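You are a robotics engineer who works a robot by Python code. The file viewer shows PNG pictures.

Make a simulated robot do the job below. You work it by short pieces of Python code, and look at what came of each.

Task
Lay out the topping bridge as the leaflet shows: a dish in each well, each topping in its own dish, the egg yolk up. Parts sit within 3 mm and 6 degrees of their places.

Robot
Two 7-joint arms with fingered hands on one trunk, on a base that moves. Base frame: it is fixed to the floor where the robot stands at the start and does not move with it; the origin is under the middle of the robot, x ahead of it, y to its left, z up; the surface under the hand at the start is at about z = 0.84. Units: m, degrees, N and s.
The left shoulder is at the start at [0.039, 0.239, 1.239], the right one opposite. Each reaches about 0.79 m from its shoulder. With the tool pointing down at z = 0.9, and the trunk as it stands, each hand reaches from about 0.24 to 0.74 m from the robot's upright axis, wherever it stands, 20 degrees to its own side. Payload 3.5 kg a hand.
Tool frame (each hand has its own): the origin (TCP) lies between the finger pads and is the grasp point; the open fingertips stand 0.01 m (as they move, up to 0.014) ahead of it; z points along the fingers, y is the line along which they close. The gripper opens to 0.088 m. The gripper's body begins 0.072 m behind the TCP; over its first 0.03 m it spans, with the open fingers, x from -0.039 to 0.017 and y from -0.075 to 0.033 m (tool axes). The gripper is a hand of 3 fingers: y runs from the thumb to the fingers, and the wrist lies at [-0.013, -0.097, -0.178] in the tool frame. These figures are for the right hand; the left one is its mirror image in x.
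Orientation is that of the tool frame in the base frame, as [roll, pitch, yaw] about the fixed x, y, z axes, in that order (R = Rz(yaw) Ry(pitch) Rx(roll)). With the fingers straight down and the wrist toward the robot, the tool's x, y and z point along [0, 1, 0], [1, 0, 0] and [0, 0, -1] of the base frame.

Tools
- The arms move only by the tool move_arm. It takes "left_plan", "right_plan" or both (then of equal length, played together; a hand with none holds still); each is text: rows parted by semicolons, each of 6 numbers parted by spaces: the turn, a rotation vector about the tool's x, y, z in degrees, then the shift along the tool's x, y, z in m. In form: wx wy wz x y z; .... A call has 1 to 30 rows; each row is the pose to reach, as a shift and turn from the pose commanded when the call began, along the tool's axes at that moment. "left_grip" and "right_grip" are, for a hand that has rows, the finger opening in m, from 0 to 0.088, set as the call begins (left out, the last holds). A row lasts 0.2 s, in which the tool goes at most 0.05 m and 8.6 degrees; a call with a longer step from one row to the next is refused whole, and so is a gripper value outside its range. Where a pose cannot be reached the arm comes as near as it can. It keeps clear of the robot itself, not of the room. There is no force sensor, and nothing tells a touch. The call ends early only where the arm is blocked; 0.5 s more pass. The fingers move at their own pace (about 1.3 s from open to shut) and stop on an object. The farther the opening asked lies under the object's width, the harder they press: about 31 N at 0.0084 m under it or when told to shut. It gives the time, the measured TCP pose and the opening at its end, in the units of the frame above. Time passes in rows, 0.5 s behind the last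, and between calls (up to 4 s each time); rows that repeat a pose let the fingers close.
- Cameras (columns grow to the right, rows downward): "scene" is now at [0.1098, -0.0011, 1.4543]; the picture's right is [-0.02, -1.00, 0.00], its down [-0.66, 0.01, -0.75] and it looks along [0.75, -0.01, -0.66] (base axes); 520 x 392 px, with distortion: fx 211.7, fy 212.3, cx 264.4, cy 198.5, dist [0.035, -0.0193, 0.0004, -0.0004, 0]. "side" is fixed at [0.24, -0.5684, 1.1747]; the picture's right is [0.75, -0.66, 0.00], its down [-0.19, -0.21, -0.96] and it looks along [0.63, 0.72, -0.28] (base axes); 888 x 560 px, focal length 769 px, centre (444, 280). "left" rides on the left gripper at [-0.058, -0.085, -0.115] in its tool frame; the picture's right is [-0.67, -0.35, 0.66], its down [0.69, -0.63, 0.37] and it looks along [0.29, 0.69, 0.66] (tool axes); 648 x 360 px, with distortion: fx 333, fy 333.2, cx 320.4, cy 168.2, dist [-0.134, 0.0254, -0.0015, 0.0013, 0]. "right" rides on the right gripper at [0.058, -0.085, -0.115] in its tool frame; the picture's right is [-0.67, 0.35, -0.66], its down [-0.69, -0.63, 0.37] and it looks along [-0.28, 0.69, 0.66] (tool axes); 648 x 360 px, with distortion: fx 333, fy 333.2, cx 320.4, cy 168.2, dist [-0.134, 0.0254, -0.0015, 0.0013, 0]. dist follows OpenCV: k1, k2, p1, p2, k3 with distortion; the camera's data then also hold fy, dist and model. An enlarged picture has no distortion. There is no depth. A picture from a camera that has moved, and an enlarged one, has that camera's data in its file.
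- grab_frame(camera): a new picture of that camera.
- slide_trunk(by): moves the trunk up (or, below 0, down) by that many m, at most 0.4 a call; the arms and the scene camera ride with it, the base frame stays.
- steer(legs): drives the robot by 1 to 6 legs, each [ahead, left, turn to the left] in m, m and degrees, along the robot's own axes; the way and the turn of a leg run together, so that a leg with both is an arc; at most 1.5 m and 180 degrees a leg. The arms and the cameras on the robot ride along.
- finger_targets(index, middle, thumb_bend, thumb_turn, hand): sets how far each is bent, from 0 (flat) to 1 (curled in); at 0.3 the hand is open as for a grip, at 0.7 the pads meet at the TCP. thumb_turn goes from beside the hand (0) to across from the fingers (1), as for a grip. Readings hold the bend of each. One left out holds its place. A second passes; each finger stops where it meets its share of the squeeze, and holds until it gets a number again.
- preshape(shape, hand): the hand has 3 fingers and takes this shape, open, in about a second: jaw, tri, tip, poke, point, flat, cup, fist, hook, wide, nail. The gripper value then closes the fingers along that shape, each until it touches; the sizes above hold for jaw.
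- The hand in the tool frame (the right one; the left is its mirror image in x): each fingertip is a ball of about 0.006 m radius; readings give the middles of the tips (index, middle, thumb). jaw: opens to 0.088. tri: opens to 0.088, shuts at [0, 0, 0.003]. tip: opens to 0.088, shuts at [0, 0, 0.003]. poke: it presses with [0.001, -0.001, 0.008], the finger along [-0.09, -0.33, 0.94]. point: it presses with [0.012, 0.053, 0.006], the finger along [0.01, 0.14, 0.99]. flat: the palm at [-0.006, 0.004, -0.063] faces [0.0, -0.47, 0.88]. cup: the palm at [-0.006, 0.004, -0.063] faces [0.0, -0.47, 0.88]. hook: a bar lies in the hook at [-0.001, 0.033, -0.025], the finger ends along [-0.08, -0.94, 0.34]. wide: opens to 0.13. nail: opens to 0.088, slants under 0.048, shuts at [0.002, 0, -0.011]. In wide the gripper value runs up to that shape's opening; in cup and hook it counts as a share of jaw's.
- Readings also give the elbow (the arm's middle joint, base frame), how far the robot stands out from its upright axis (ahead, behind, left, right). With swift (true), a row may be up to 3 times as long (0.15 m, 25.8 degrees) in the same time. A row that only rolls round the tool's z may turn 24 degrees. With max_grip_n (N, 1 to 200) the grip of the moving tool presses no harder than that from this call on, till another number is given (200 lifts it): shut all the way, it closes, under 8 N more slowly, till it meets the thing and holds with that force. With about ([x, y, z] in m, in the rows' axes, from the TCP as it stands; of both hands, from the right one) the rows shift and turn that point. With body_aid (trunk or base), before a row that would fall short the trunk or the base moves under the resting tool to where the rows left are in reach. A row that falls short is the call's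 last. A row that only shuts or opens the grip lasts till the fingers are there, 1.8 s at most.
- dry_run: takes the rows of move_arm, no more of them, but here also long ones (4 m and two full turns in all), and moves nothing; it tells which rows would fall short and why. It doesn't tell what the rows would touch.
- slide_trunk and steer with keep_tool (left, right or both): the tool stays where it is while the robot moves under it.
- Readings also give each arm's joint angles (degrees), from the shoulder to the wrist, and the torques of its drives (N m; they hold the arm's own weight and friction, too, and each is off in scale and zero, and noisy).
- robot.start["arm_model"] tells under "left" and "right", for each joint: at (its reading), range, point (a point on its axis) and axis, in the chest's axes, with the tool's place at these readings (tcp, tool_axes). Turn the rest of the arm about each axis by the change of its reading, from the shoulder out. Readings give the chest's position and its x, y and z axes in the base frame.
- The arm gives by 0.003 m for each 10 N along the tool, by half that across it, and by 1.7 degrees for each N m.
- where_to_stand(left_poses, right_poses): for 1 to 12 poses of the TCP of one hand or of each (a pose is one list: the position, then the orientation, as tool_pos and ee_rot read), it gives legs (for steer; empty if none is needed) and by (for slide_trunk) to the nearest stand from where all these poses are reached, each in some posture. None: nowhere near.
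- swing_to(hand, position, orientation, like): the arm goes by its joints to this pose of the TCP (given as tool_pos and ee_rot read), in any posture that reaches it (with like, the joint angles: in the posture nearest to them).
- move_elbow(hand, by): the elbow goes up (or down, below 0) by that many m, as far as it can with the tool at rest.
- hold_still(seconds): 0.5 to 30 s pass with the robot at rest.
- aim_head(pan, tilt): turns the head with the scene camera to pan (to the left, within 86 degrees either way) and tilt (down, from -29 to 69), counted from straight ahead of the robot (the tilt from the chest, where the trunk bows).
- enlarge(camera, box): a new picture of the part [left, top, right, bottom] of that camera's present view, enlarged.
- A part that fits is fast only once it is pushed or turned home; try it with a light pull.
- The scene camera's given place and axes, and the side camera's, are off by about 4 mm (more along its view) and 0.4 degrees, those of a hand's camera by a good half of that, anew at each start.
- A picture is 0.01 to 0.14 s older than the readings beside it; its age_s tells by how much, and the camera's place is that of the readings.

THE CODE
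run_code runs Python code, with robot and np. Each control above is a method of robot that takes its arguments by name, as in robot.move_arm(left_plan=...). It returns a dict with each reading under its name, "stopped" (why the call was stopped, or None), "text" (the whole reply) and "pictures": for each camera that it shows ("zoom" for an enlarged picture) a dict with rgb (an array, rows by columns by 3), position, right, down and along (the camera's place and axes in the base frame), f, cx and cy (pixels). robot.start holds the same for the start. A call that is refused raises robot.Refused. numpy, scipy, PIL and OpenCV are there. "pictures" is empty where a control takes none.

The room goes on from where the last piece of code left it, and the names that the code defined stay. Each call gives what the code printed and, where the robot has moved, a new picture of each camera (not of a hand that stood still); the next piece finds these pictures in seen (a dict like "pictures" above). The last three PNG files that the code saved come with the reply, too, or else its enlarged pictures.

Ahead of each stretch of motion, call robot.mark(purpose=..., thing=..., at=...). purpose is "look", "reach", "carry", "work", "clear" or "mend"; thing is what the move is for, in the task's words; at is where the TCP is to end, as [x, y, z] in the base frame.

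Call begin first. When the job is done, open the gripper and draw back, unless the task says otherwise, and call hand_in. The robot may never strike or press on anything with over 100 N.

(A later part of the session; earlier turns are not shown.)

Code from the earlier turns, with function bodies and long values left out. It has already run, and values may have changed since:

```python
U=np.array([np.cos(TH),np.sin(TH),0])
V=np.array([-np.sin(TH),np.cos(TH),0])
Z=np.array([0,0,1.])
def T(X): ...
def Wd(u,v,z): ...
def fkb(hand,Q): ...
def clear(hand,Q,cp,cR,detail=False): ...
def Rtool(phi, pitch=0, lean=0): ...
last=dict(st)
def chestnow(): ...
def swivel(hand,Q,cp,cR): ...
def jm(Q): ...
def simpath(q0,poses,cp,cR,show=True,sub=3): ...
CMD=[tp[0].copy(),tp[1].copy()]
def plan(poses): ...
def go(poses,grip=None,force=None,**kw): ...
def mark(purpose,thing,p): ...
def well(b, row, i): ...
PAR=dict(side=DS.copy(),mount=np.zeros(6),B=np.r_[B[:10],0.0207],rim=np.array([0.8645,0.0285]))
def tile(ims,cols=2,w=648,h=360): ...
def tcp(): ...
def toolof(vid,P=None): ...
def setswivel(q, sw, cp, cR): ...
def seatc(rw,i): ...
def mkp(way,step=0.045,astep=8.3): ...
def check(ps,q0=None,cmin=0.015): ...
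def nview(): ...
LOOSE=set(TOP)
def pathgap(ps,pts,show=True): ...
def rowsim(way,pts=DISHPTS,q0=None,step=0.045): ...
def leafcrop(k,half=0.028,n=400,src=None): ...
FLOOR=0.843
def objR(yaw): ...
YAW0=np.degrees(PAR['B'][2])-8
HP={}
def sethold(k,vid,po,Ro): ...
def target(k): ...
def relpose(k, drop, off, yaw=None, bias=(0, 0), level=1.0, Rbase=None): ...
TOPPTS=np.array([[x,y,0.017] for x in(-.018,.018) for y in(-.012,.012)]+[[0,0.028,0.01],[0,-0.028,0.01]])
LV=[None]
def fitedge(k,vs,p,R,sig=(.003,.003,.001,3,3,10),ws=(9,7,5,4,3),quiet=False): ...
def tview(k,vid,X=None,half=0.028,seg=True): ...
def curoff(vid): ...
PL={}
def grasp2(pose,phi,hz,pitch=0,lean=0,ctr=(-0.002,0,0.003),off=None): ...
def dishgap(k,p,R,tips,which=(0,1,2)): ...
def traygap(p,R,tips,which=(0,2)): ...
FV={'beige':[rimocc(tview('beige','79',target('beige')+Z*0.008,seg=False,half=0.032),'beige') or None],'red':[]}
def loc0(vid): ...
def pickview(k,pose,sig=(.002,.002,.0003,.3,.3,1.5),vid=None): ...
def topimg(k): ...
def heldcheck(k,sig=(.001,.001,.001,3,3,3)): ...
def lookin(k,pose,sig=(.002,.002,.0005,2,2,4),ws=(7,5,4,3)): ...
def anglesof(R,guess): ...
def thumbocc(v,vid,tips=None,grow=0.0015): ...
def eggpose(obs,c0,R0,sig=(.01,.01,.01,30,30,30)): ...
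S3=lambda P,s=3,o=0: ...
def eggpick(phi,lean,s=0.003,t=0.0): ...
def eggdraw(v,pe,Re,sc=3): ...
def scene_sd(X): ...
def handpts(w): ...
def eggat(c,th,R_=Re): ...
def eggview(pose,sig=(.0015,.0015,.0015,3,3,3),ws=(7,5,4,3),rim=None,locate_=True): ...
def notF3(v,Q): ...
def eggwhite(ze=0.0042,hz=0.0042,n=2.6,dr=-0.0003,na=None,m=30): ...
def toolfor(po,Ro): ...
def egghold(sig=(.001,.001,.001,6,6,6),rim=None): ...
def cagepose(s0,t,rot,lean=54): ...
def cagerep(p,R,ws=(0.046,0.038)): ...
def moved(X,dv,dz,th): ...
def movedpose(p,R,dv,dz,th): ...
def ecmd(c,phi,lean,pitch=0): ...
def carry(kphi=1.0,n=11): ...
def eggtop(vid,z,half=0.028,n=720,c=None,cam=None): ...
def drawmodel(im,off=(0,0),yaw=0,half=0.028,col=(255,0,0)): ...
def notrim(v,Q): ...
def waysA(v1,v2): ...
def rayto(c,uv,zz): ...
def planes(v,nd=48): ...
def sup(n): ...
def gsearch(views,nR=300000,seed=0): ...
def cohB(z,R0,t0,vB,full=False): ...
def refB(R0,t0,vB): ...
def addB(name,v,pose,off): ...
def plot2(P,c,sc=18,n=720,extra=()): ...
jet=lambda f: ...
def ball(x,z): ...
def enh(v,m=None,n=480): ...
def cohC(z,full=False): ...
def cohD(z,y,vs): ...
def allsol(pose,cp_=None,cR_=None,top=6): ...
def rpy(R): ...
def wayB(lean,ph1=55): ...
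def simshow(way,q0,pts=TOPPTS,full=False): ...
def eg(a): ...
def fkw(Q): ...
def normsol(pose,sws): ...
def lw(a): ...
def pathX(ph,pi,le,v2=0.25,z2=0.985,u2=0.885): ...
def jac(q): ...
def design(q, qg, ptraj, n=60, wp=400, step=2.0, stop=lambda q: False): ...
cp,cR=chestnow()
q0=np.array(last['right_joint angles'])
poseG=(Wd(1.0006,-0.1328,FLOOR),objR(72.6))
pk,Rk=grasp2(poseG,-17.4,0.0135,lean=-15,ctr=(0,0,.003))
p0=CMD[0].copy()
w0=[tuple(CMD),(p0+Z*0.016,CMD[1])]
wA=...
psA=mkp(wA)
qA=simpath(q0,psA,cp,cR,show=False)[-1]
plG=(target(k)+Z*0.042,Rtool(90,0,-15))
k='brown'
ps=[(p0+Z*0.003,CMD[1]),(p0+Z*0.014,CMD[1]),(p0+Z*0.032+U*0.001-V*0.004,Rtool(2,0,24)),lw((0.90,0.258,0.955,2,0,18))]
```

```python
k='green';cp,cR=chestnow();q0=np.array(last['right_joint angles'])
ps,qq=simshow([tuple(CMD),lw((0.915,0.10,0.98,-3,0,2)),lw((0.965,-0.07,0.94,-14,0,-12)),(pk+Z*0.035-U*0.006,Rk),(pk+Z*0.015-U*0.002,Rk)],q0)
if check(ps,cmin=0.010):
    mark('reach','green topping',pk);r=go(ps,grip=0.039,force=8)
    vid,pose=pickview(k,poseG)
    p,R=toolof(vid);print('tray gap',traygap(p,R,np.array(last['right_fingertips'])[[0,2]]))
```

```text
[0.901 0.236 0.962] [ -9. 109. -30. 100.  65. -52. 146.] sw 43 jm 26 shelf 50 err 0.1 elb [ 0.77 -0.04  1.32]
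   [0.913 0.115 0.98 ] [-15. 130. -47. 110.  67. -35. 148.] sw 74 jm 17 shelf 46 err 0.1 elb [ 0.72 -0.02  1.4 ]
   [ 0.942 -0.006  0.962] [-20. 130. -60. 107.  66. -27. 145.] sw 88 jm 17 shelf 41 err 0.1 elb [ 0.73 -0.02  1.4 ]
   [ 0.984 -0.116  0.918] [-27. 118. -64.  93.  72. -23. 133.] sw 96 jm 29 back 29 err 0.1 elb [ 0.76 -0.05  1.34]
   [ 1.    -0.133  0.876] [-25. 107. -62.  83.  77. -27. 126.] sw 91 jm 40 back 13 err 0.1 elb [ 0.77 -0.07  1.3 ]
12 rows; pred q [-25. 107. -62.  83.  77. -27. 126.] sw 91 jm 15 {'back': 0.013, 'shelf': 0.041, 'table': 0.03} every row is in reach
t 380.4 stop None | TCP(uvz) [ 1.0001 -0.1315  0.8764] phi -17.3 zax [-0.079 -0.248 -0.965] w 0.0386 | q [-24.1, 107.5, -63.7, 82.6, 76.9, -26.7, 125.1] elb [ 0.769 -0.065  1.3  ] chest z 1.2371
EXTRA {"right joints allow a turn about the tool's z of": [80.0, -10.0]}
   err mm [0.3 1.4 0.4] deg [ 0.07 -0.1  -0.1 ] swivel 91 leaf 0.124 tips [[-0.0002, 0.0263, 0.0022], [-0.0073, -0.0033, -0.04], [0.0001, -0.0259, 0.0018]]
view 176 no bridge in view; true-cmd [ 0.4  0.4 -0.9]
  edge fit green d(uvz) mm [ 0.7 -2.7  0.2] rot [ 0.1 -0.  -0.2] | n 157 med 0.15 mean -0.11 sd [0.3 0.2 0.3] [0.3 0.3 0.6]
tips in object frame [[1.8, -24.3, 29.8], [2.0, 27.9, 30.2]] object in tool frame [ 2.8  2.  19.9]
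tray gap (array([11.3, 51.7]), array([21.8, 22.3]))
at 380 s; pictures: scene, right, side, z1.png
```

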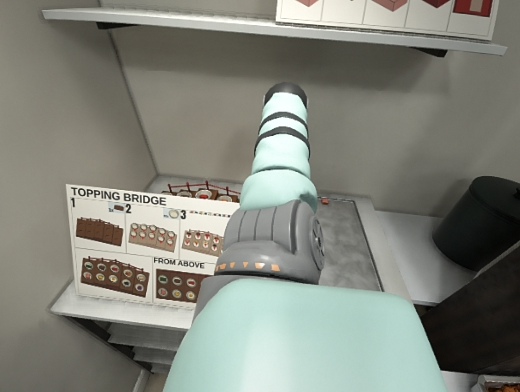

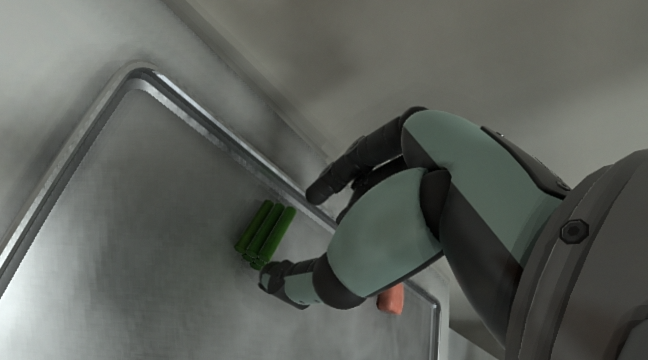

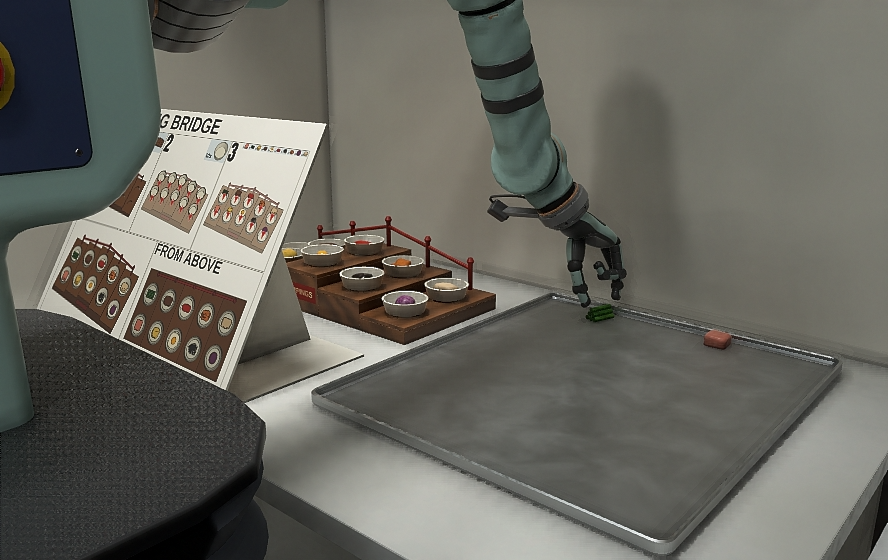

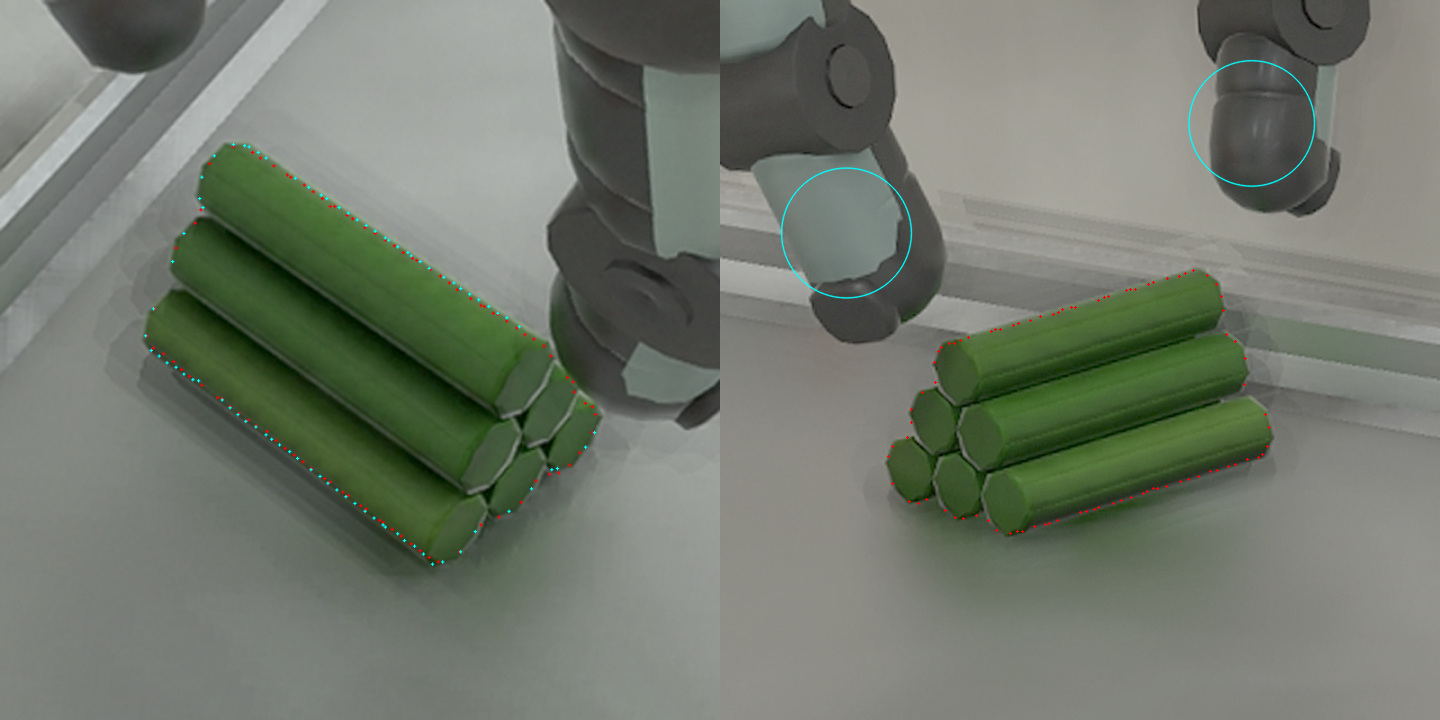

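```python
corr=U*0.0004+V*0.0006-Z*0.0022
p,R=toolof(vid);pt=p+corr;tn_=np.array([[0,0.0238,0.003],[0,-0.0238,0.003]]);po=poseG[0];Ro=objR(72.5);offG=pt-CMD[0]
def gp(b,hz): return po+Ro[:,1]*b*1e-3+Z*hz*1e-3-R@np.array([0,0,0.003])-offG
seq=[(0.5,24),(0.9,18.5),(2.3,15.5),(3.9,13.5),(4.0,13.3)]
for b,hz in seq: print(b,hz,traygap(gp(b,hz)+offG,R,tn_))
ps=[(gp(*s),CMD[1]) for s in seq]
if check(ps,cmin=0.008):
    go(ps,grip=0.0355)
    vid,pose=pickview(k,(po+Ro[:,1]*0.002+Z*0.0022-corr*[1,1,0],Ro),sig=(.002,.002,.0002,.3,.3,3))
```

```text
0.5 24 (array([ 5.9, 47.8]), array([15.7, 15.9]))
0.9 18.5 (array([ 1.6, 47.1]), array([10.2, 10.4]))
2.3 15.5 (array([ 1.1, 48.1]), array([7.2, 7.4]))
3.9 13.5 (array([ 1.8, 49.5]), array([5.2, 5.4]))
4.0 13.3 (array([ 1.8, 49.6]), array([5. , 5.2]))
5 rows; pred q [-23. 105. -63.  82.  74. -29. 128.] sw 89 jm 40 {'back': 0.013, 'shelf': 0.059, 'table': 0.017} every row is in reach
t 381.5 stop None | TCP(uvz) [ 0.9961 -0.1315  0.8616] phi -17.3 zax [-0.08  -0.246 -0.966] w 0.0345 | q [-23.5, 105.4, -63.1, 82.0, 74.4, -28.3, 127.6] elb [ 0.77 -0.07  1.29] chest z 1.2371
EXTRA {"right joints allow a turn about the tool's z of": [80.0, -10.0]}
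   err mm [-0.1  0.3 -0.6] deg [ 0.15 -0.   -0.19] swivel 90 leaf 0.120 tips [[0.0005, 0.0245, 0.0042], [-0.007, -0.0031, -0.0392], [-0.0004, -0.024, 0.0016]]
view 177 no bridge in view; true-cmd [ 0.8  1.4 -1.1]
  edge fit green d(uvz) mm [-0.1  2.1 -0.1] rot [-0.   0.  -0.3] | n 138 med 0.09 mean 0.10 sd [0.4 0.2 0.2] [0.3 0.3 0.7]
tips in object frame [[-0.5, -23.3, 11.8], [-1.1, 25.2, 14.6]] object in tool frame [1.1 1.2 3.8]
at 382 s; pictures: scene, right, side, z1.png
```

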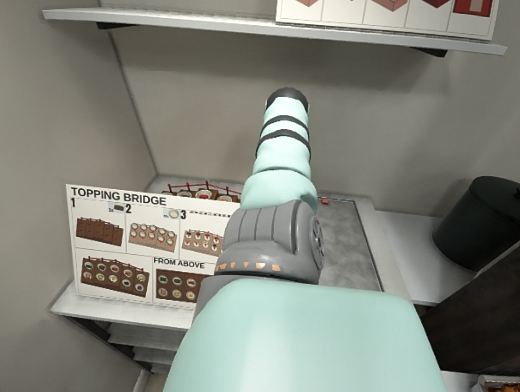

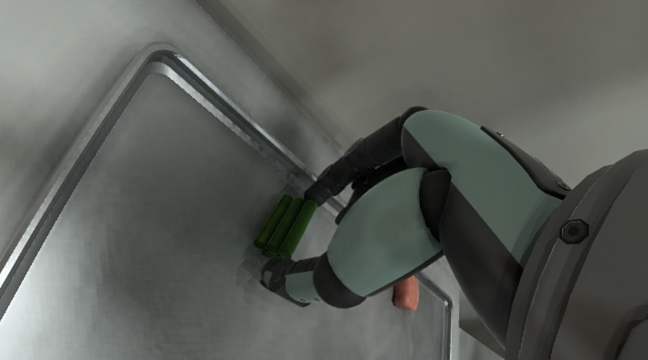

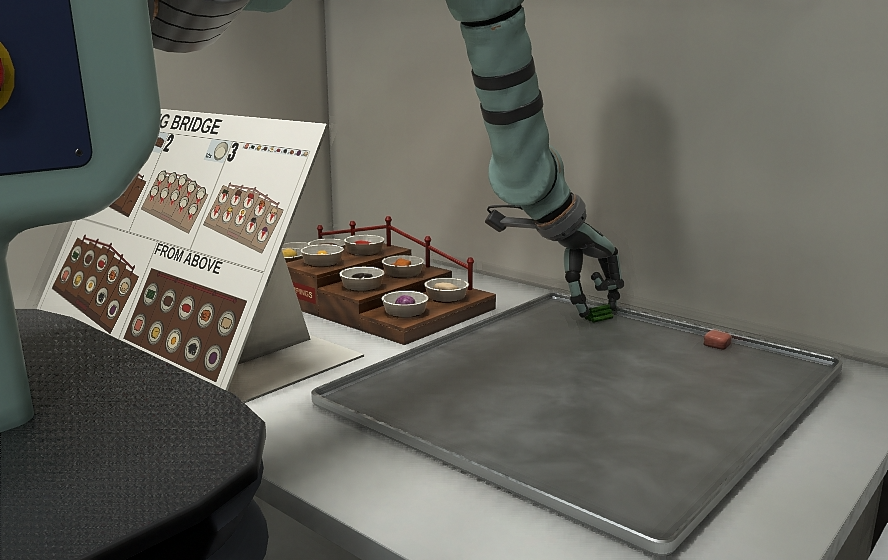

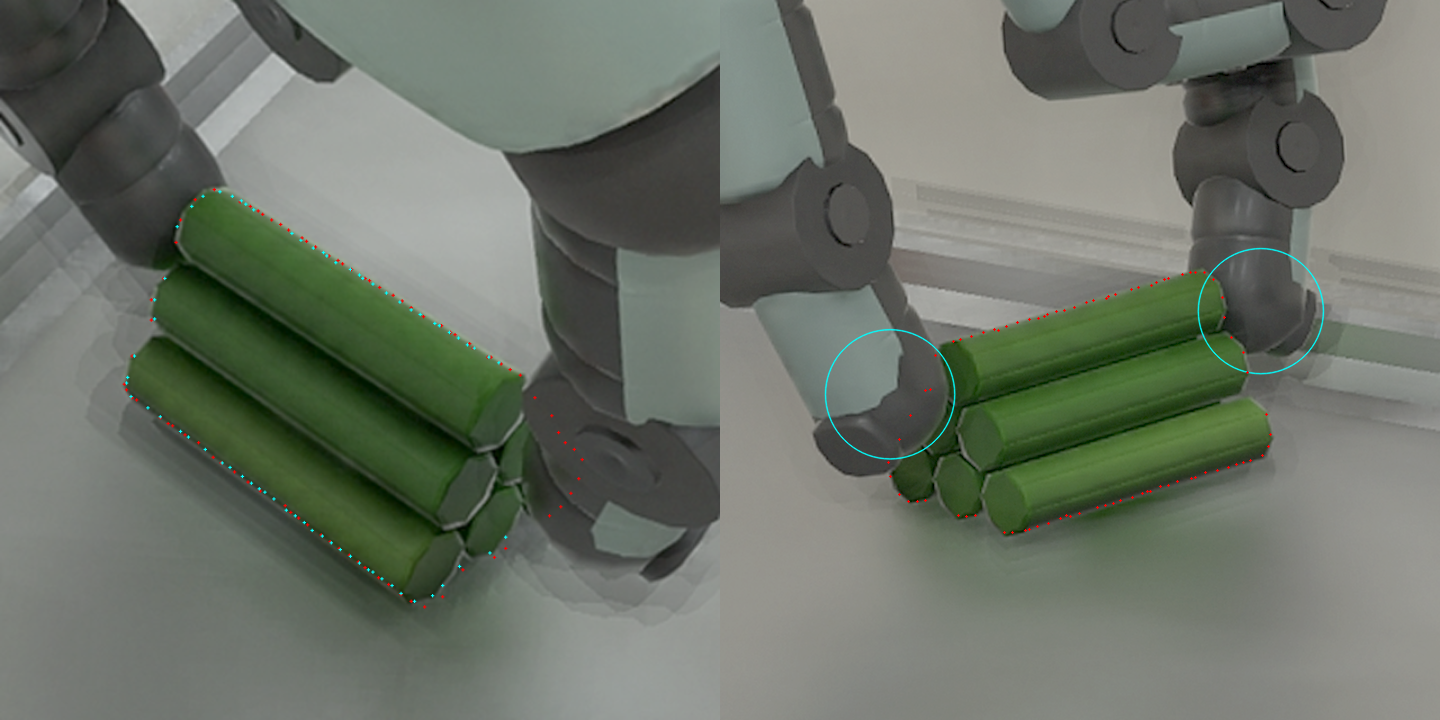

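```python
p5=CMD[0]-Z*0.0005+Ro[:,0]*0.0003
go([(p5,CMD[1])]*5,grip=0.0,force=3)
vid=nview();loc0(vid)
v=thumbocc(tview(k,vid,pose[0]+Z*0.008,seg=False),vid);pz,Rz_,ims=fitedge(k,[v],pose[0]-Z*0.0004,pose[1],sig=(.002,.002,.0003,1,1,3))
sethold(k,vid,pz,Rz_)
mark('carry','green topping',target(k)+Z*0.025)
go([(p5+Z*h-U*h*0.35,CMD[1]) for h in (0.004,0.013,0.026)])
vid,pose2=heldcheck(k);sethold(k,vid,*pose2)
PKV=tview('pink',vid,seg=False)
```

```text
t 383.1 stop None | TCP(uvz) [ 0.9966 -0.1305  0.862 ] phi -17.3 zax [-0.08  -0.246 -0.966] w 0.0282 | q [-23.4, 105.3, -63.0, 81.9, 74.5, -28.5, 127.5] elb [ 0.774 -0.072  1.289] chest z 1.2371
EXTRA {"right joints allow a turn about the tool's z of": [80.0, -10.0]}
   err mm [0.3 1.  0.3] deg [ 0.15 -0.   -0.19] swivel 89 leaf 0.120 tips [[-0.0002, 0.0194, 0.0032], [-0.0068, -0.0034, -0.0436], [-0.0004, -0.0207, 0.0032]]
view 178 no bridge in view; true-cmd [-1.2  0.8 -1.2]
  edge fit green d(uvz) mm [-0.1 -1.3  0. ] rot [-0.1  0.   0.1] | n 122 med 0.06 mean 0.01 sd [0.4 0.3 0.3] [0.9 0.9 1. ]
in hand: base centre [ 3.8  3.2 15.3] a-axis angle 89.6 up [-0.258 -0.002 -0.966]
t 384.1 stop None | TCP(uvz) [ 0.9884 -0.131   0.8888] phi -17.3 zax [-0.077 -0.247 -0.966] w 0.0289 | q [-25.4, 111.3, -64.1, 87.9, 72.6, -25.8, 131.3] elb [ 0.763 -0.06   1.32 ] chest z 1.2359
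EXTRA {"right joints allow a turn about the tool's z of": [90.0, -10.0]}
   err mm [1.2 0.5 1.1] deg [-0.03  0.   -0.1 ] swivel 93 leaf 0.130 tips [[-0.0002, 0.0194, 0.0032], [-0.0068, -0.0034, -0.0436], [-0.0009, -0.0207, 0.0031]]
view 179 no bridge in view; true-cmd [-0.5  0.5 -1.5]
  edge fit green d(uvz) mm [-0.1 -0.1  0.3] rot [-0.7 -0.7  1.2] | n 137 med 0.06 mean -0.00 sd [0.5 0.5 0.6] [1.7 1.9 1.5]
tips in object frame [[-0.9, -16.3, 12.2], [-1.0, 23.8, 13.1]]
in hand: base centre [ 3.6  3.3 15.1] a-axis angle 90.8 up [-0.251 -0.017 -0.968]
at 384 s; pictures: scene, right, side, z1.png
```

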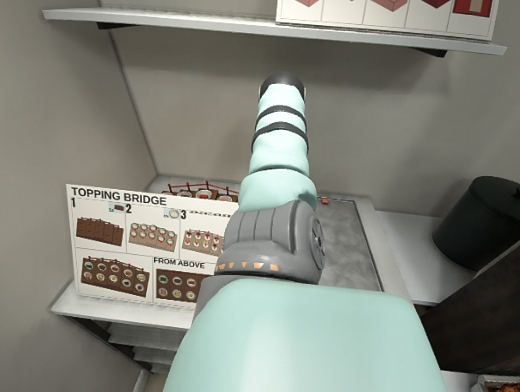

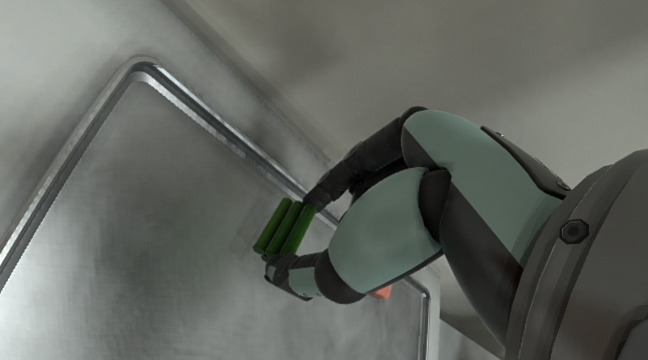

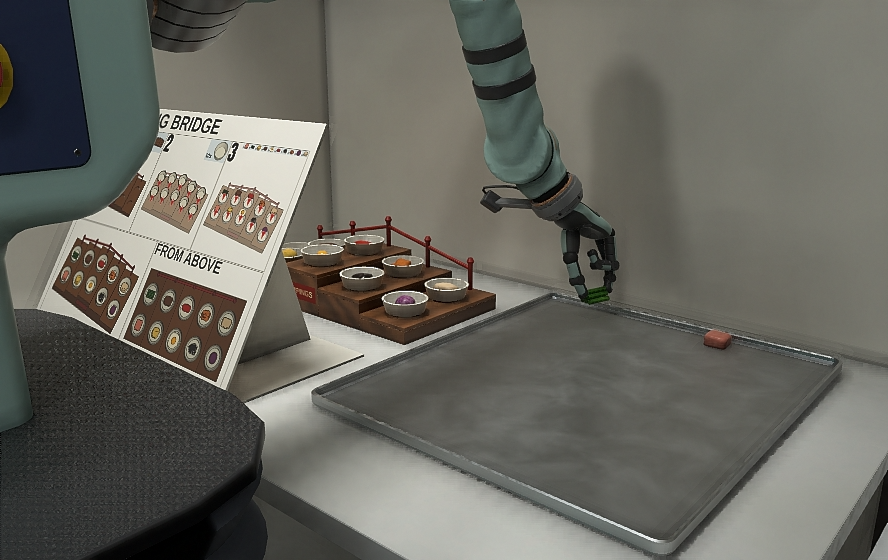

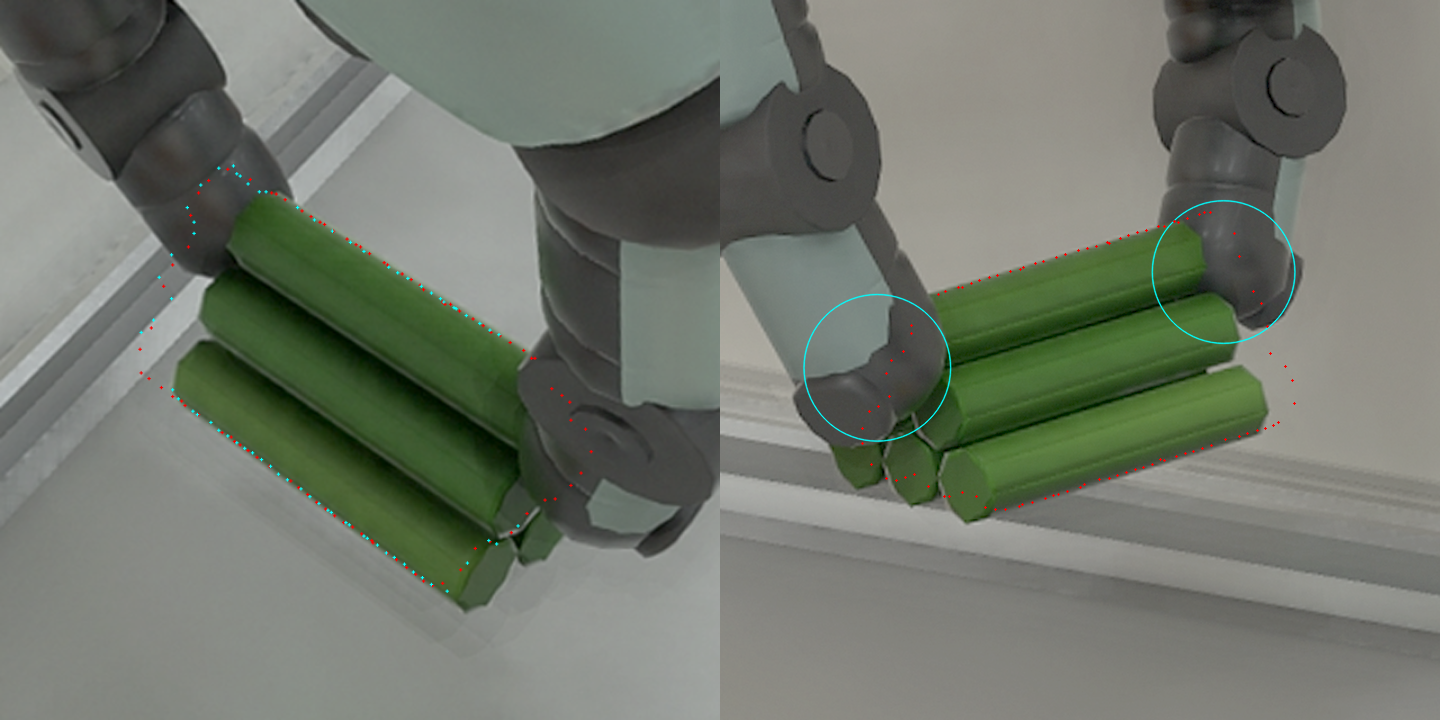

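```python
import inspect
k='green'
HP['green']=(np.array([0.0036,-0.0006,0.0151]),HP['green'][1])
vid,pose=heldcheck(k)
sethold(k,vid,*pose)
```

```text
view 180 no bridge in view; true-cmd [-0.5  0.5 -1.5]
  edge fit green d(uvz) mm [-0.  -0.3 -0.3] rot [ 1.   1.7 -1.3] | n 127 med 0.04 mean 0.05 sd [0.5 0.5 0.6] [1.7 1.8 1.4]
tips in object frame [[-0.1, -20.0, 13.1], [-1.2, 20.1, 12.7]]
in hand: base centre [ 3.4 -0.8 15.5] a-axis angle 89.4 up [-0.258  0.017 -0.966]
at 384 s; pictures: z1.png
```

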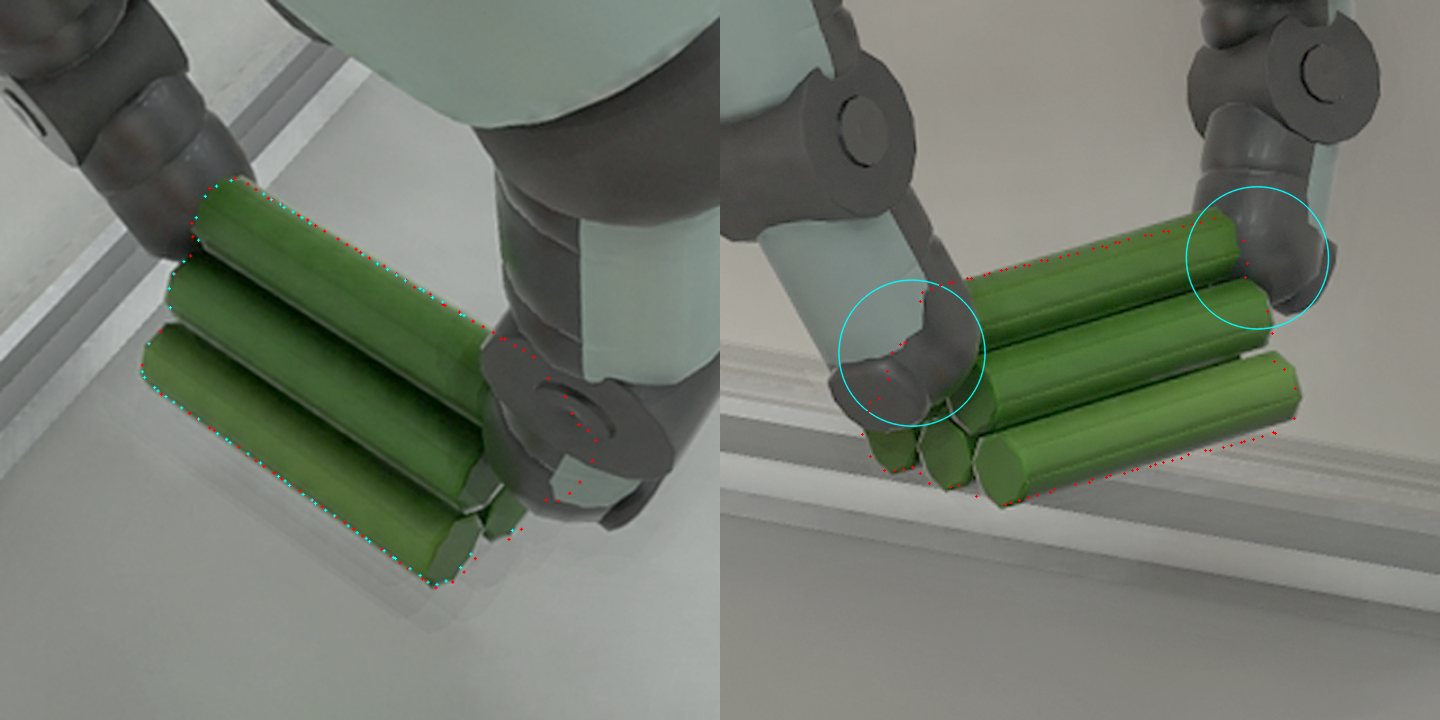

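```python
print(T(target('green')),T(target('pink')))
print(anglesof(objR(YAW0+180)@HP['green'][1].T,(90,0,-15)))
import os;print([f for f in os.listdir('.') if f.endswith('png')])
```

```text
[0.89408648 0.35182181 0.86254821] [0.81543999 0.35150355 0.86254821]
(np.float64(90.87437609775135), np.float64(0.9851671325605638), np.float64(-14.964808836970994))
['r1.png', 'z3.png', 'z1.png', 'z2.png']
at 384 s; pictures: none, as the robot has not moved
```

```python
tile([leafcrop('green'),topimg('green'),leafcrop('pink'),topimg('pink')],4,400,400).save('z1.png')
cp,cR=chestnow();q0=np.array(last['right_joint angles'])
import time
rs=np.random.default_rng(3);res=[];t0=time.time()
start=(CMD[0].copy(),CMD[1].copy())
print(T(CMD[0]),anglesof(CMD[1],(-17,0,-15)))
while time.time()-t0<45:
    a=[(rs.uniform(0.93,0.975),-0.05,rs.uniform(0.945,0.97),rs.uniform(-15,5),0,rs.uniform(-20,-10)),
       (rs.uniform(0.86,0.93),0.14,rs.uniform(0.98,1.0),rs.uniform(0,40),rs.uniform(-8,8),rs.uniform(-25,0)),
       (rs.uniform(0.87,0.905),0.29,rs.uniform(0.955,0.98),rs.uniform(40,78),rs.uniform(-5,5),rs.uniform(-22,-8))]
    way=[start]+[lw(x) for x in a]+[lw((0.891,0.349,0.925,90.9,1,-15))]
    ps=mkp(way);qq=simpath(q0,ps,cp,cR,show=False,sub=2);D=clear('right',qq,cp,cR,True);s=swivel('right',qq,cp,cR)
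    pp,RR,P,_=fkb('right',qq);err=np.linalg.norm(cp+pp@cR.T-np.array([p for p,_ in ps]),axis=1)
    res.append((a,s[-1],D['leaf'].min(),jm(qq).min(),np.abs(qq[:,5]).min(),np.abs(np.diff(qq,axis=0)).max(),err.max(),qq[-1],len(ps),qq[:,0].min()))
print(len(res))
for r in sorted([r for r in res if r[6]<0.001],key=lambda r:-r[2])[:14]:
    print(np.round(r[0],3).tolist(),'sw %.0f leaf %.3f jm %.0f q6 %.0f step %.0f'%r[1:6],r[7].round(0),r[8],round(r[9]))
```

```text
[ 0.98721525 -0.13151206  0.88774856] (np.float64(-17.399999999091236), np.float64(-1.1313800003151395e-10), np.float64(-15.000000002510731))
158
[[0.945, -0.05, 0.956, -9.712, 0.0, -12.588], [0.909, 0.14, 0.988, 20.255, -1.667, -10.667], [0.891, 0.29, 0.969, 74.26, 4.502, -21.28]] sw 10 leaf 0.036 jm 13 q6 26 step 24 [ 13.  83. -26.  71.  92. -37.  -5.] 18 -32
[[0.94, -0.05, 0.968, -3.073, 0.0, -18.267], [0.885, 0.14, 0.989, 28.276, 5.215, -4.797], [0.874, 0.29, 0.957, 64.729, 1.994, -20.777]] sw 9 leaf 0.034 jm 12 q6 26 step 21 [ 13.  82. -25.  71.  91. -37.  -5.] 17 -25
[[0.939, -0.05, 0.958, -14.318, 0.0, -14.76], [0.93, 0.14, 0.981, 3.963, 1.168, -1.7], [0.889, 0.29, 0.979, 52.111, 4.916, -19.032]] sw 9 leaf 0.034 jm 16 q6 27 step 19 [ 13.  82. -25.  71.  91. -37.  -5.] 19 -25
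[[0.934, -0.05, 0.965, -14.605, 0.0, -19.437], [0.926, 0.14, 0.996, 14.817, -4.922, -3.321], [0.898, 0.29, 0.972, 60.155, 0.253, -8.309]] sw 9 leaf 0.034 jm 14 q6 28 step 16 [ 13.  82. -25.  71.  91. -37.  -5.] 18 -25
[[0.975, -0.05, 0.95, -12.374, 0.0, -15.194], [0.86, 0.14, 0.996, 3.007, -7.367, -0.849], [0.888, 0.29, 0.978, 74.089, 2.34, -21.585]] sw 9 leaf 0.034 jm 11 q6 27 step 23 [ 13.  82. -25.  71.  91. -38.  -5.] 20 -24
[[0.944, -0.05, 0.953, -6.542, 0.0, -15.675], [0.919, 0.14, 0.986, 6.485, 4.584, -19.431], [0.875, 0.29, 0.955, 76.399, 1.65, -13.195]] sw 9 leaf 0.034 jm 17 q6 27 step 23 [ 13.  82. -25.  71.  91. -38.  -5.] 19 -28
[[0.936, -0.05, 0.956, -14.474, 0.0, -11.588], [0.91, 0.14, 0.985, 30.778, 7.587, -5.275], [0.88, 0.29, 0.97, 67.259, 3.442, -16.404]] sw 8 leaf 0.034 jm 15 q6 27 step 28 [ 12.  82. -25.  71.  91. -38.  -5.] 17 -25
[[0.952, -0.05, 0.955, -11.824, 0.0, -14.701], [0.906, 0.14, 0.987, 33.382, -6.376, -23.564], [0.895, 0.29, 0.969, 68.568, 4.347, -14.847]] sw 8 leaf 0.034 jm 15 q6 27 step 21 [ 12.  82. -24.  71.  91. -38.  -5.] 17 -25
[[0.964, -0.05, 0.956, -7.665, 0.0, -19.273], [0.872, 0.14, 0.988, 10.731, -1.247, -9.549], [0.879, 0.29, 0.979, 60.604, 4.683, -15.36]] sw 8 leaf 0.033 jm 14 q6 28 step 20 [ 12.  82. -24.  71.  91. -38.  -5.] 19 -25
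[[0.97, -0.05, 0.948, -5.68, 0.0, -19.438], [0.918, 0.14, 0.997, 37.562, 5.007, -14.432], [0.883, 0.29, 0.971, 56.095, 4.604, -15.477]] sw 8 leaf 0.033 jm 15 q6 28 step 19 [ 12.  81. -24.  71.  91. -38.  -5.] 17 -25
[[0.962, -0.05, 0.965, -12.685, 0.0, -16.752], [0.864, 0.14, 0.985, 29.35, 6.989, -0.492], [0.872, 0.29, 0.965, 73.153, 0.048, -17.107]] sw 7 leaf 0.032 jm 13 q6 27 step 28 [ 12.  81. -23.  71.  90. -39.  -5.] 18 -25
[[0.962, -0.05, 0.945, 1.218, 0.0, -15.658], [0.891, 0.14, 0.991, 11.205, 6.188, -19.697], [0.889, 0.29, 0.959, 63.412, 4.019, -9.643]] sw 7 leaf 0.031 jm 15 q6 25 step 18 [ 12.  81. -23.  71.  90. -39.  -5.] 19 -31
[[0.947, -0.05, 0.962, 3.99, 0.0, -19.57], [0.919, 0.14, 0.997, 8.763, 7.651, -3.098], [0.895, 0.29, 0.958, 56.998, 2.573, -14.244]] sw 7 leaf 0.031 jm 13 q6 26 step 18 [ 12.  81. -23.  71.  90. -39.  -5.] 19 -25
[[0.946, -0.05, 0.954, -5.385, 0.0, -19.067], [0.898, 0.14, 0.998, 22.517, 3.903, -1.321], [0.899, 0.29, 0.974, 70.9, 3.201, -18.447]] sw 7 leaf 0.031 jm 12 q6 28 step 28 [ 12.  81. -22.  71.  90. -39.  -5.] 17 -25
at 384 s; pictures: z1.png
```

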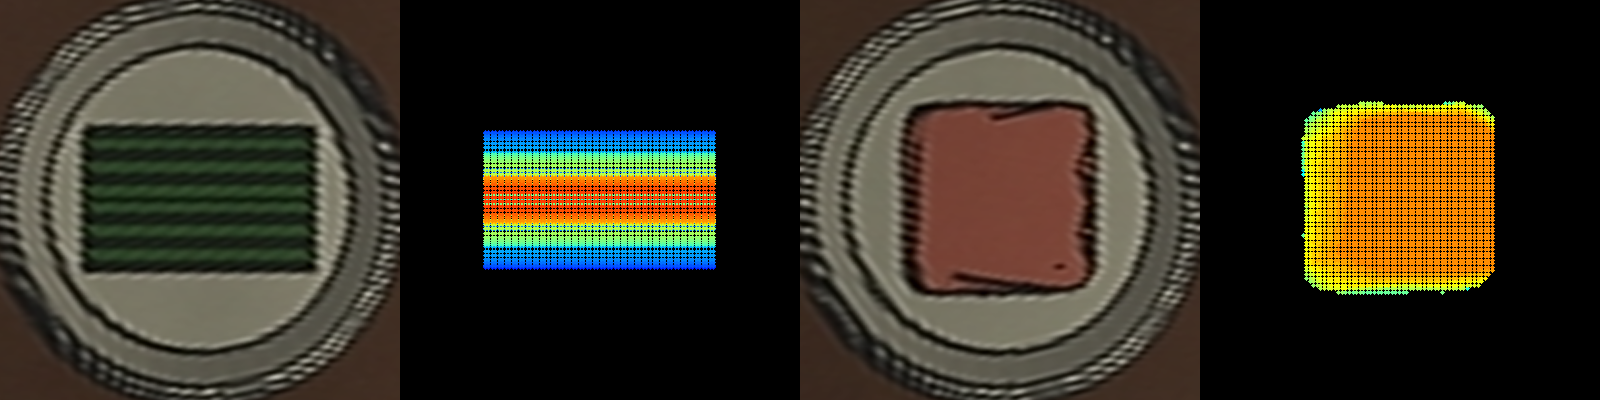

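```python
way=[start,lw((0.944,-0.05,0.955,-10,0,-15)),lw((0.92,0.14,0.986,6,3,-14)),lw((0.882,0.29,0.965,72,2,-15)),lw((0.889,0.345,0.935,90.9,1,-15))]
ps,qq=rowsim(way,TOPPTS)
_=simshow(way,q0,full=True)
print((pathgap(ps,TOPPTS,False)*1e3).round(0))
print(check(ps))
```

```text
19 rows q [ 11.  84. -24.  73.  91. -38.  -3.] sw 10 leaf [137, 131, 116, 104, 96, 90, 84, 75, 69, 64, 60, 59, 58, 58, 62, 71, 79, 56, 42] {'back': 0.036, 'shelf': 0.044} gap 0.035
   [ 0.977 -0.117  0.904] [-25. 116. -64.  93.  71. -27. 135.] sw 94 jm 31 back 36 err 0.1 elb [ 0.76 -0.05  1.33]
   [ 0.96  -0.091  0.93 ] [-24. 122. -63. 100.  69. -28. 137.] sw 94 jm 25 shelf 46 err 0.1 elb [ 0.75 -0.04  1.36]
   [ 0.946 -0.057  0.952] [-23. 128. -61. 105.  72. -30. 136.] sw 92 jm 19 shelf 45 err 0.1 elb [ 0.73 -0.02  1.39]
   [ 0.938 -0.016  0.964] [-22. 130. -56. 107.  75. -34. 134.] sw 87 jm 17 shelf 44 err 0.1 elb [ 0.73 -0.02  1.4 ]
   [0.932 0.026 0.973] [-22. 131. -49. 107.  79. -40. 131.] sw 82 jm 16 shelf 45 err 0.1 elb [ 0.72 -0.01  1.4 ]
   [0.928 0.069 0.98 ] [-21. 130. -42. 106.  84. -47. 128.] sw 75 jm 17 shelf 46 err 0.1 elb [ 0.73 -0.01  1.4 ]
   [0.924 0.112 0.985] [-22. 127. -33. 103.  86. -55. 126.] sw 67 jm 20 shelf 48 err 0.1 elb [ 0.73 -0.01  1.38]
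   [0.918 0.149 0.986] [-23. 122. -24. 101.  84. -61. 123.] sw 59 jm 25 shelf 51 err 0.1 elb [ 0.74 -0.02  1.37]
   [0.913 0.172 0.985] [-23. 120. -21. 101.  79. -60. 118.] sw 54 jm 27 shelf 48 err 0.1 elb [ 0.75 -0.02  1.36]
   [0.907 0.191 0.984] [-22. 118. -19. 101.  74. -58. 113.] sw 51 jm 29 shelf 46 err 0.1 elb [ 0.75 -0.03  1.35]
   [0.9   0.209 0.982] [-22. 116. -18. 102.  69. -55. 107.] sw 49 jm 31 shelf 45 err 0.1 elb [ 0.75 -0.03  1.35]
   [0.895 0.224 0.98 ] [-21. 114. -17. 101.  65. -51. 100.] sw 46 jm 33 shelf 45 err 0.1 elb [ 0.76 -0.03  1.34]
   [0.889 0.24  0.977] [-21. 112. -15. 100.  62. -47.  92.] sw 43 jm 35 shelf 47 err 0.1 elb [ 0.76 -0.04  1.33]
   [0.885 0.255 0.973] [-19. 108. -14.  99.  60. -44.  80.] sw 38 jm 39 shelf 53 err 0.1 elb [ 0.77 -0.05  1.31]
   [0.883 0.273 0.969] [-14. 103. -15.  96.  62. -41.  66.] sw 32 jm 44 leaf 62 err 0.1 elb [ 0.77 -0.05  1.29]
   [0.882 0.292 0.964] [ -7.  98. -18.  92.  67. -38.  48.] sw 26 jm 49 leaf 71 err 0.1 elb [ 0.78 -0.05  1.27]
   [0.884 0.315 0.954] [  1.  93. -22.  85.  76. -36.  27.] sw 20 jm 54 leaf 79 err 0.1 elb [ 0.78 -0.04  1.24]
   [0.887 0.335 0.942] [  8.  87. -24.  78.  86. -36.   7.] sw 14 jm 60 leaf 56 err 0.1 elb [ 0.78 -0.03  1.21]
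   [0.889 0.345 0.935] [ 11.  84. -24.  73.  91. -38.  -3.] sw 10 jm 63 leaf 42 err 0.1 elb [ 0.77 -0.02  1.19]
[17. 66. 88. 83. 46. 35. 40. 54. 35. 44. 42. 49. 46. 51. 47. 42. 41. 31. 31.]
19 rows; pred q [ 11.  84. -24.  73.  91. -38.  -3.] sw 10 jm 16 {'leaf': 0.042, 'back': 0.036, 'shelf': 0.044, 'table': 0.059} every row is in reach
True
at 384 s; pictures: scene, side
```

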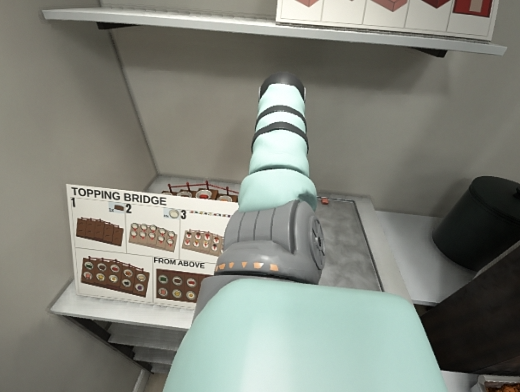

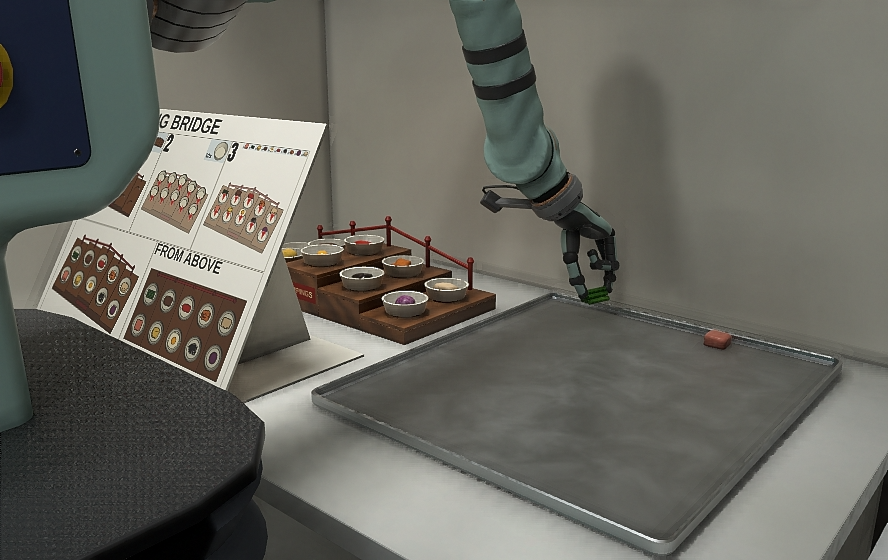

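```python
LOOSE.discard('green')
way=[start,lw((0.944,-0.05,0.955,-10,0,-15)),lw((0.92,0.14,0.986,6,3,-14)),lw((0.882,0.29,0.965,72,2,-15)),lw((0.884,0.32,0.952,81,1.5,-15))]
ps,qq=rowsim(way,TOPPTS)
assert check(ps,cmin=0.03)
mark('carry','green topping',ps[-1][0]);go(ps)
print(last['right_joint angles'],last['right_width'])
```

```text
18 rows q [  3.  91. -22.  84.  77. -37.  26.] sw 18 leaf [137, 132, 116, 104, 97, 91, 84, 76, 69, 64, 61, 59, 58, 58, 61, 69, 80, 73] {'back': 0.036, 'shelf': 0.044} gap 0.035
18 rows; pred q [  3.  91. -22.  84.  77. -37.  26.] sw 18 jm 16 {'leaf': 0.058, 'back': 0.036, 'shelf': 0.044, 'table': 0.058} every row is in reach
t 388.8 stop None | TCP(uvz) [0.8861 0.3217 0.952 ] phi 80.9 zax [ 0.256 -0.016 -0.966] w 0.029 | q [1.2, 91.1, -19.9, 83.9, 77.2, -37.4, 25.0] elb [ 0.774 -0.035  1.23 ] chest z 1.2373
EXTRA {"right joints allow a turn about the tool's z of": [150.0, 0.0]}
   err mm [2.1 1.7 0. ] deg [0.08 0.19 0.1 ] swivel 18 leaf 0.074 tips [[-0.0002, 0.0194, 0.0032], [-0.0068, -0.0034, -0.0436], [-0.0007, -0.0209, 0.002]]
[1.2, 91.1, -19.9, 83.9, 77.2, -37.4, 25.0] 0.029
at 389 s; pictures: scene, right, side
```

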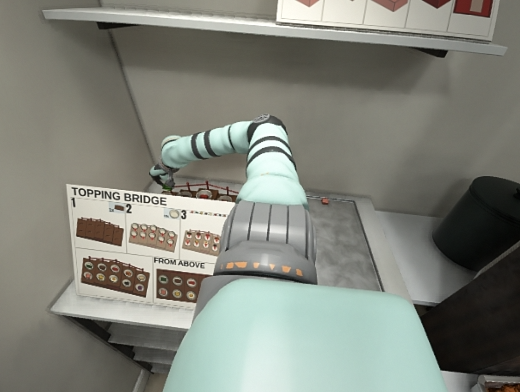

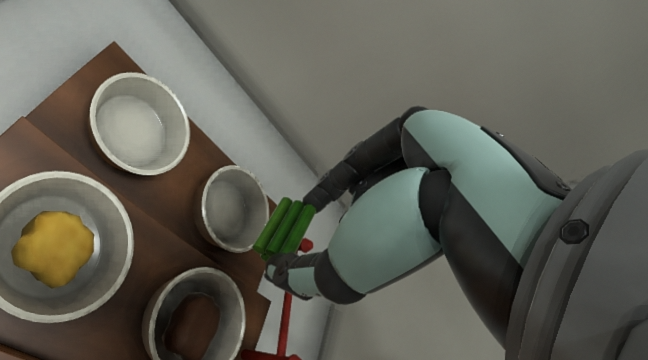

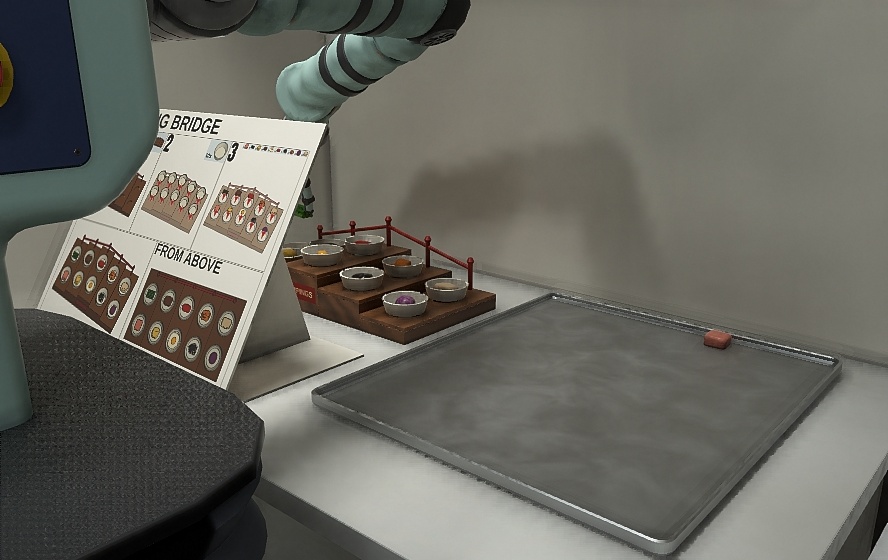

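```python
vid,pose=heldcheck(k);sethold(k,vid,*pose);print((T(curoff(vid))*1e3).round(1))
cp,cR=chestnow();q0=np.array(last['right_joint angles'])
tips=np.array(last['right_fingertips'])
for dr in (0.03,0.012,0.010,0.008,0.006):
    p,R=relpose(k,dr,curoff(vid),yaw=YAW0+180)
    qq=simpath(q0,mkp([(CMD[0],CMD[1]),(p,R)]),cp,cR,show=False);D=clear('right',qq,cp,cR,True)
    t2=tips.copy();t2[0,1]+=0.0027;t2[2,1]-=0.0027
    print(dr,T(p).round(4),np.round(anglesof(R,(90,0,-15)),1),qq[-1].round(0),'sw %.0f'%swivel('right',qq[-1:],cp,cR)[0],{n:round(float(v.min()),3) for n,v in D.items() if v.min()<0.06},'gap',dishgap(k,p+curoff(vid),R,tips[[0,2]],which=(0,2)),'open',dishgap(k,p+curoff(vid),R,t2[[0,2]],which=(0,2)),'B1',dishgap('brown',p+curoff(vid),R,t2[[0,2]],which=(0,2)))
```

```text
view 181 [ 0.3 -0.9  0.1  0.1 -0.3 -0.6] n 445 med 0.26 inl 0.94 | true-cmd uvz [ 0.6  1.2 -1.4] [0.18 0.24 0.24] {'sB0': [0.8, 0.1], 'sB1': [-0.9, 0.9], 'sF0': [-0.5, 0.4], 'sF1': [0.4, 1.2]}
  edge fit green d(uvz) mm [-0.   0.4 -0.2] rot [-1.4  0.9 -1.2] | n 122 med 0.08 mean 0.01 sd [0.5 0.5 0.6] [1.5 1.8 1.2]
tips in object frame [[0.2, -19.5, 13.8], [-1.2, 20.8, 13.4]]
in hand: base centre [ 3.7 -0.7 15.6] a-axis angle 88.2 up [-0.269  0.043 -0.962]
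[ 0.6  1.2 -1.4]
0.03 [0.8928 0.3505 0.91  ] [ 92.1   2.5 -15.6] [ 11.  79. -23.  69.  90. -35. -10.] sw 7 {'leaf': 0.024} gap [19.  18.2] open [19. 18.] B1 [64.8 17.6]
0.012 [0.8928 0.3505 0.892 ] [ 92.1   2.5 -15.6] [ 11.  76. -23.  67.  89. -33. -12.] sw 6 {'leaf': 0.015, 'table': 0.045} gap [2.1 1. ] open [1. 0.] B1 [66.5 10.3]
0.01 [0.8928 0.3505 0.89  ] [ 92.1   2.5 -15.6] [ 12.  76. -24.  67.  89. -33. -12.] sw 6 {'leaf': 0.014, 'table': 0.043} gap [1.1 0. ] open [-0.9 -0.8] B1 [67. 10.]
0.008 [0.8928 0.3505 0.888 ] [ 92.1   2.5 -15.6] [ 12.  76. -24.  66.  89. -33. -12.] sw 5 {'leaf': 0.013, 'table': 0.041} gap [ 0.2 -1. ] open [-1.3 -0.2] B1 [67.5 10. ]
0.006 [0.8928 0.3505 0.886 ] [ 92.1   2.5 -15.6] [ 12.  76. -24.  66.  89. -33. -12.] sw 5 {'leaf': 0.011, 'table': 0.039} gap [-0.7 -1.2] open [-0.9 -1. ] B1 [68.  10.1]
at 389 s; pictures: z1.png
```

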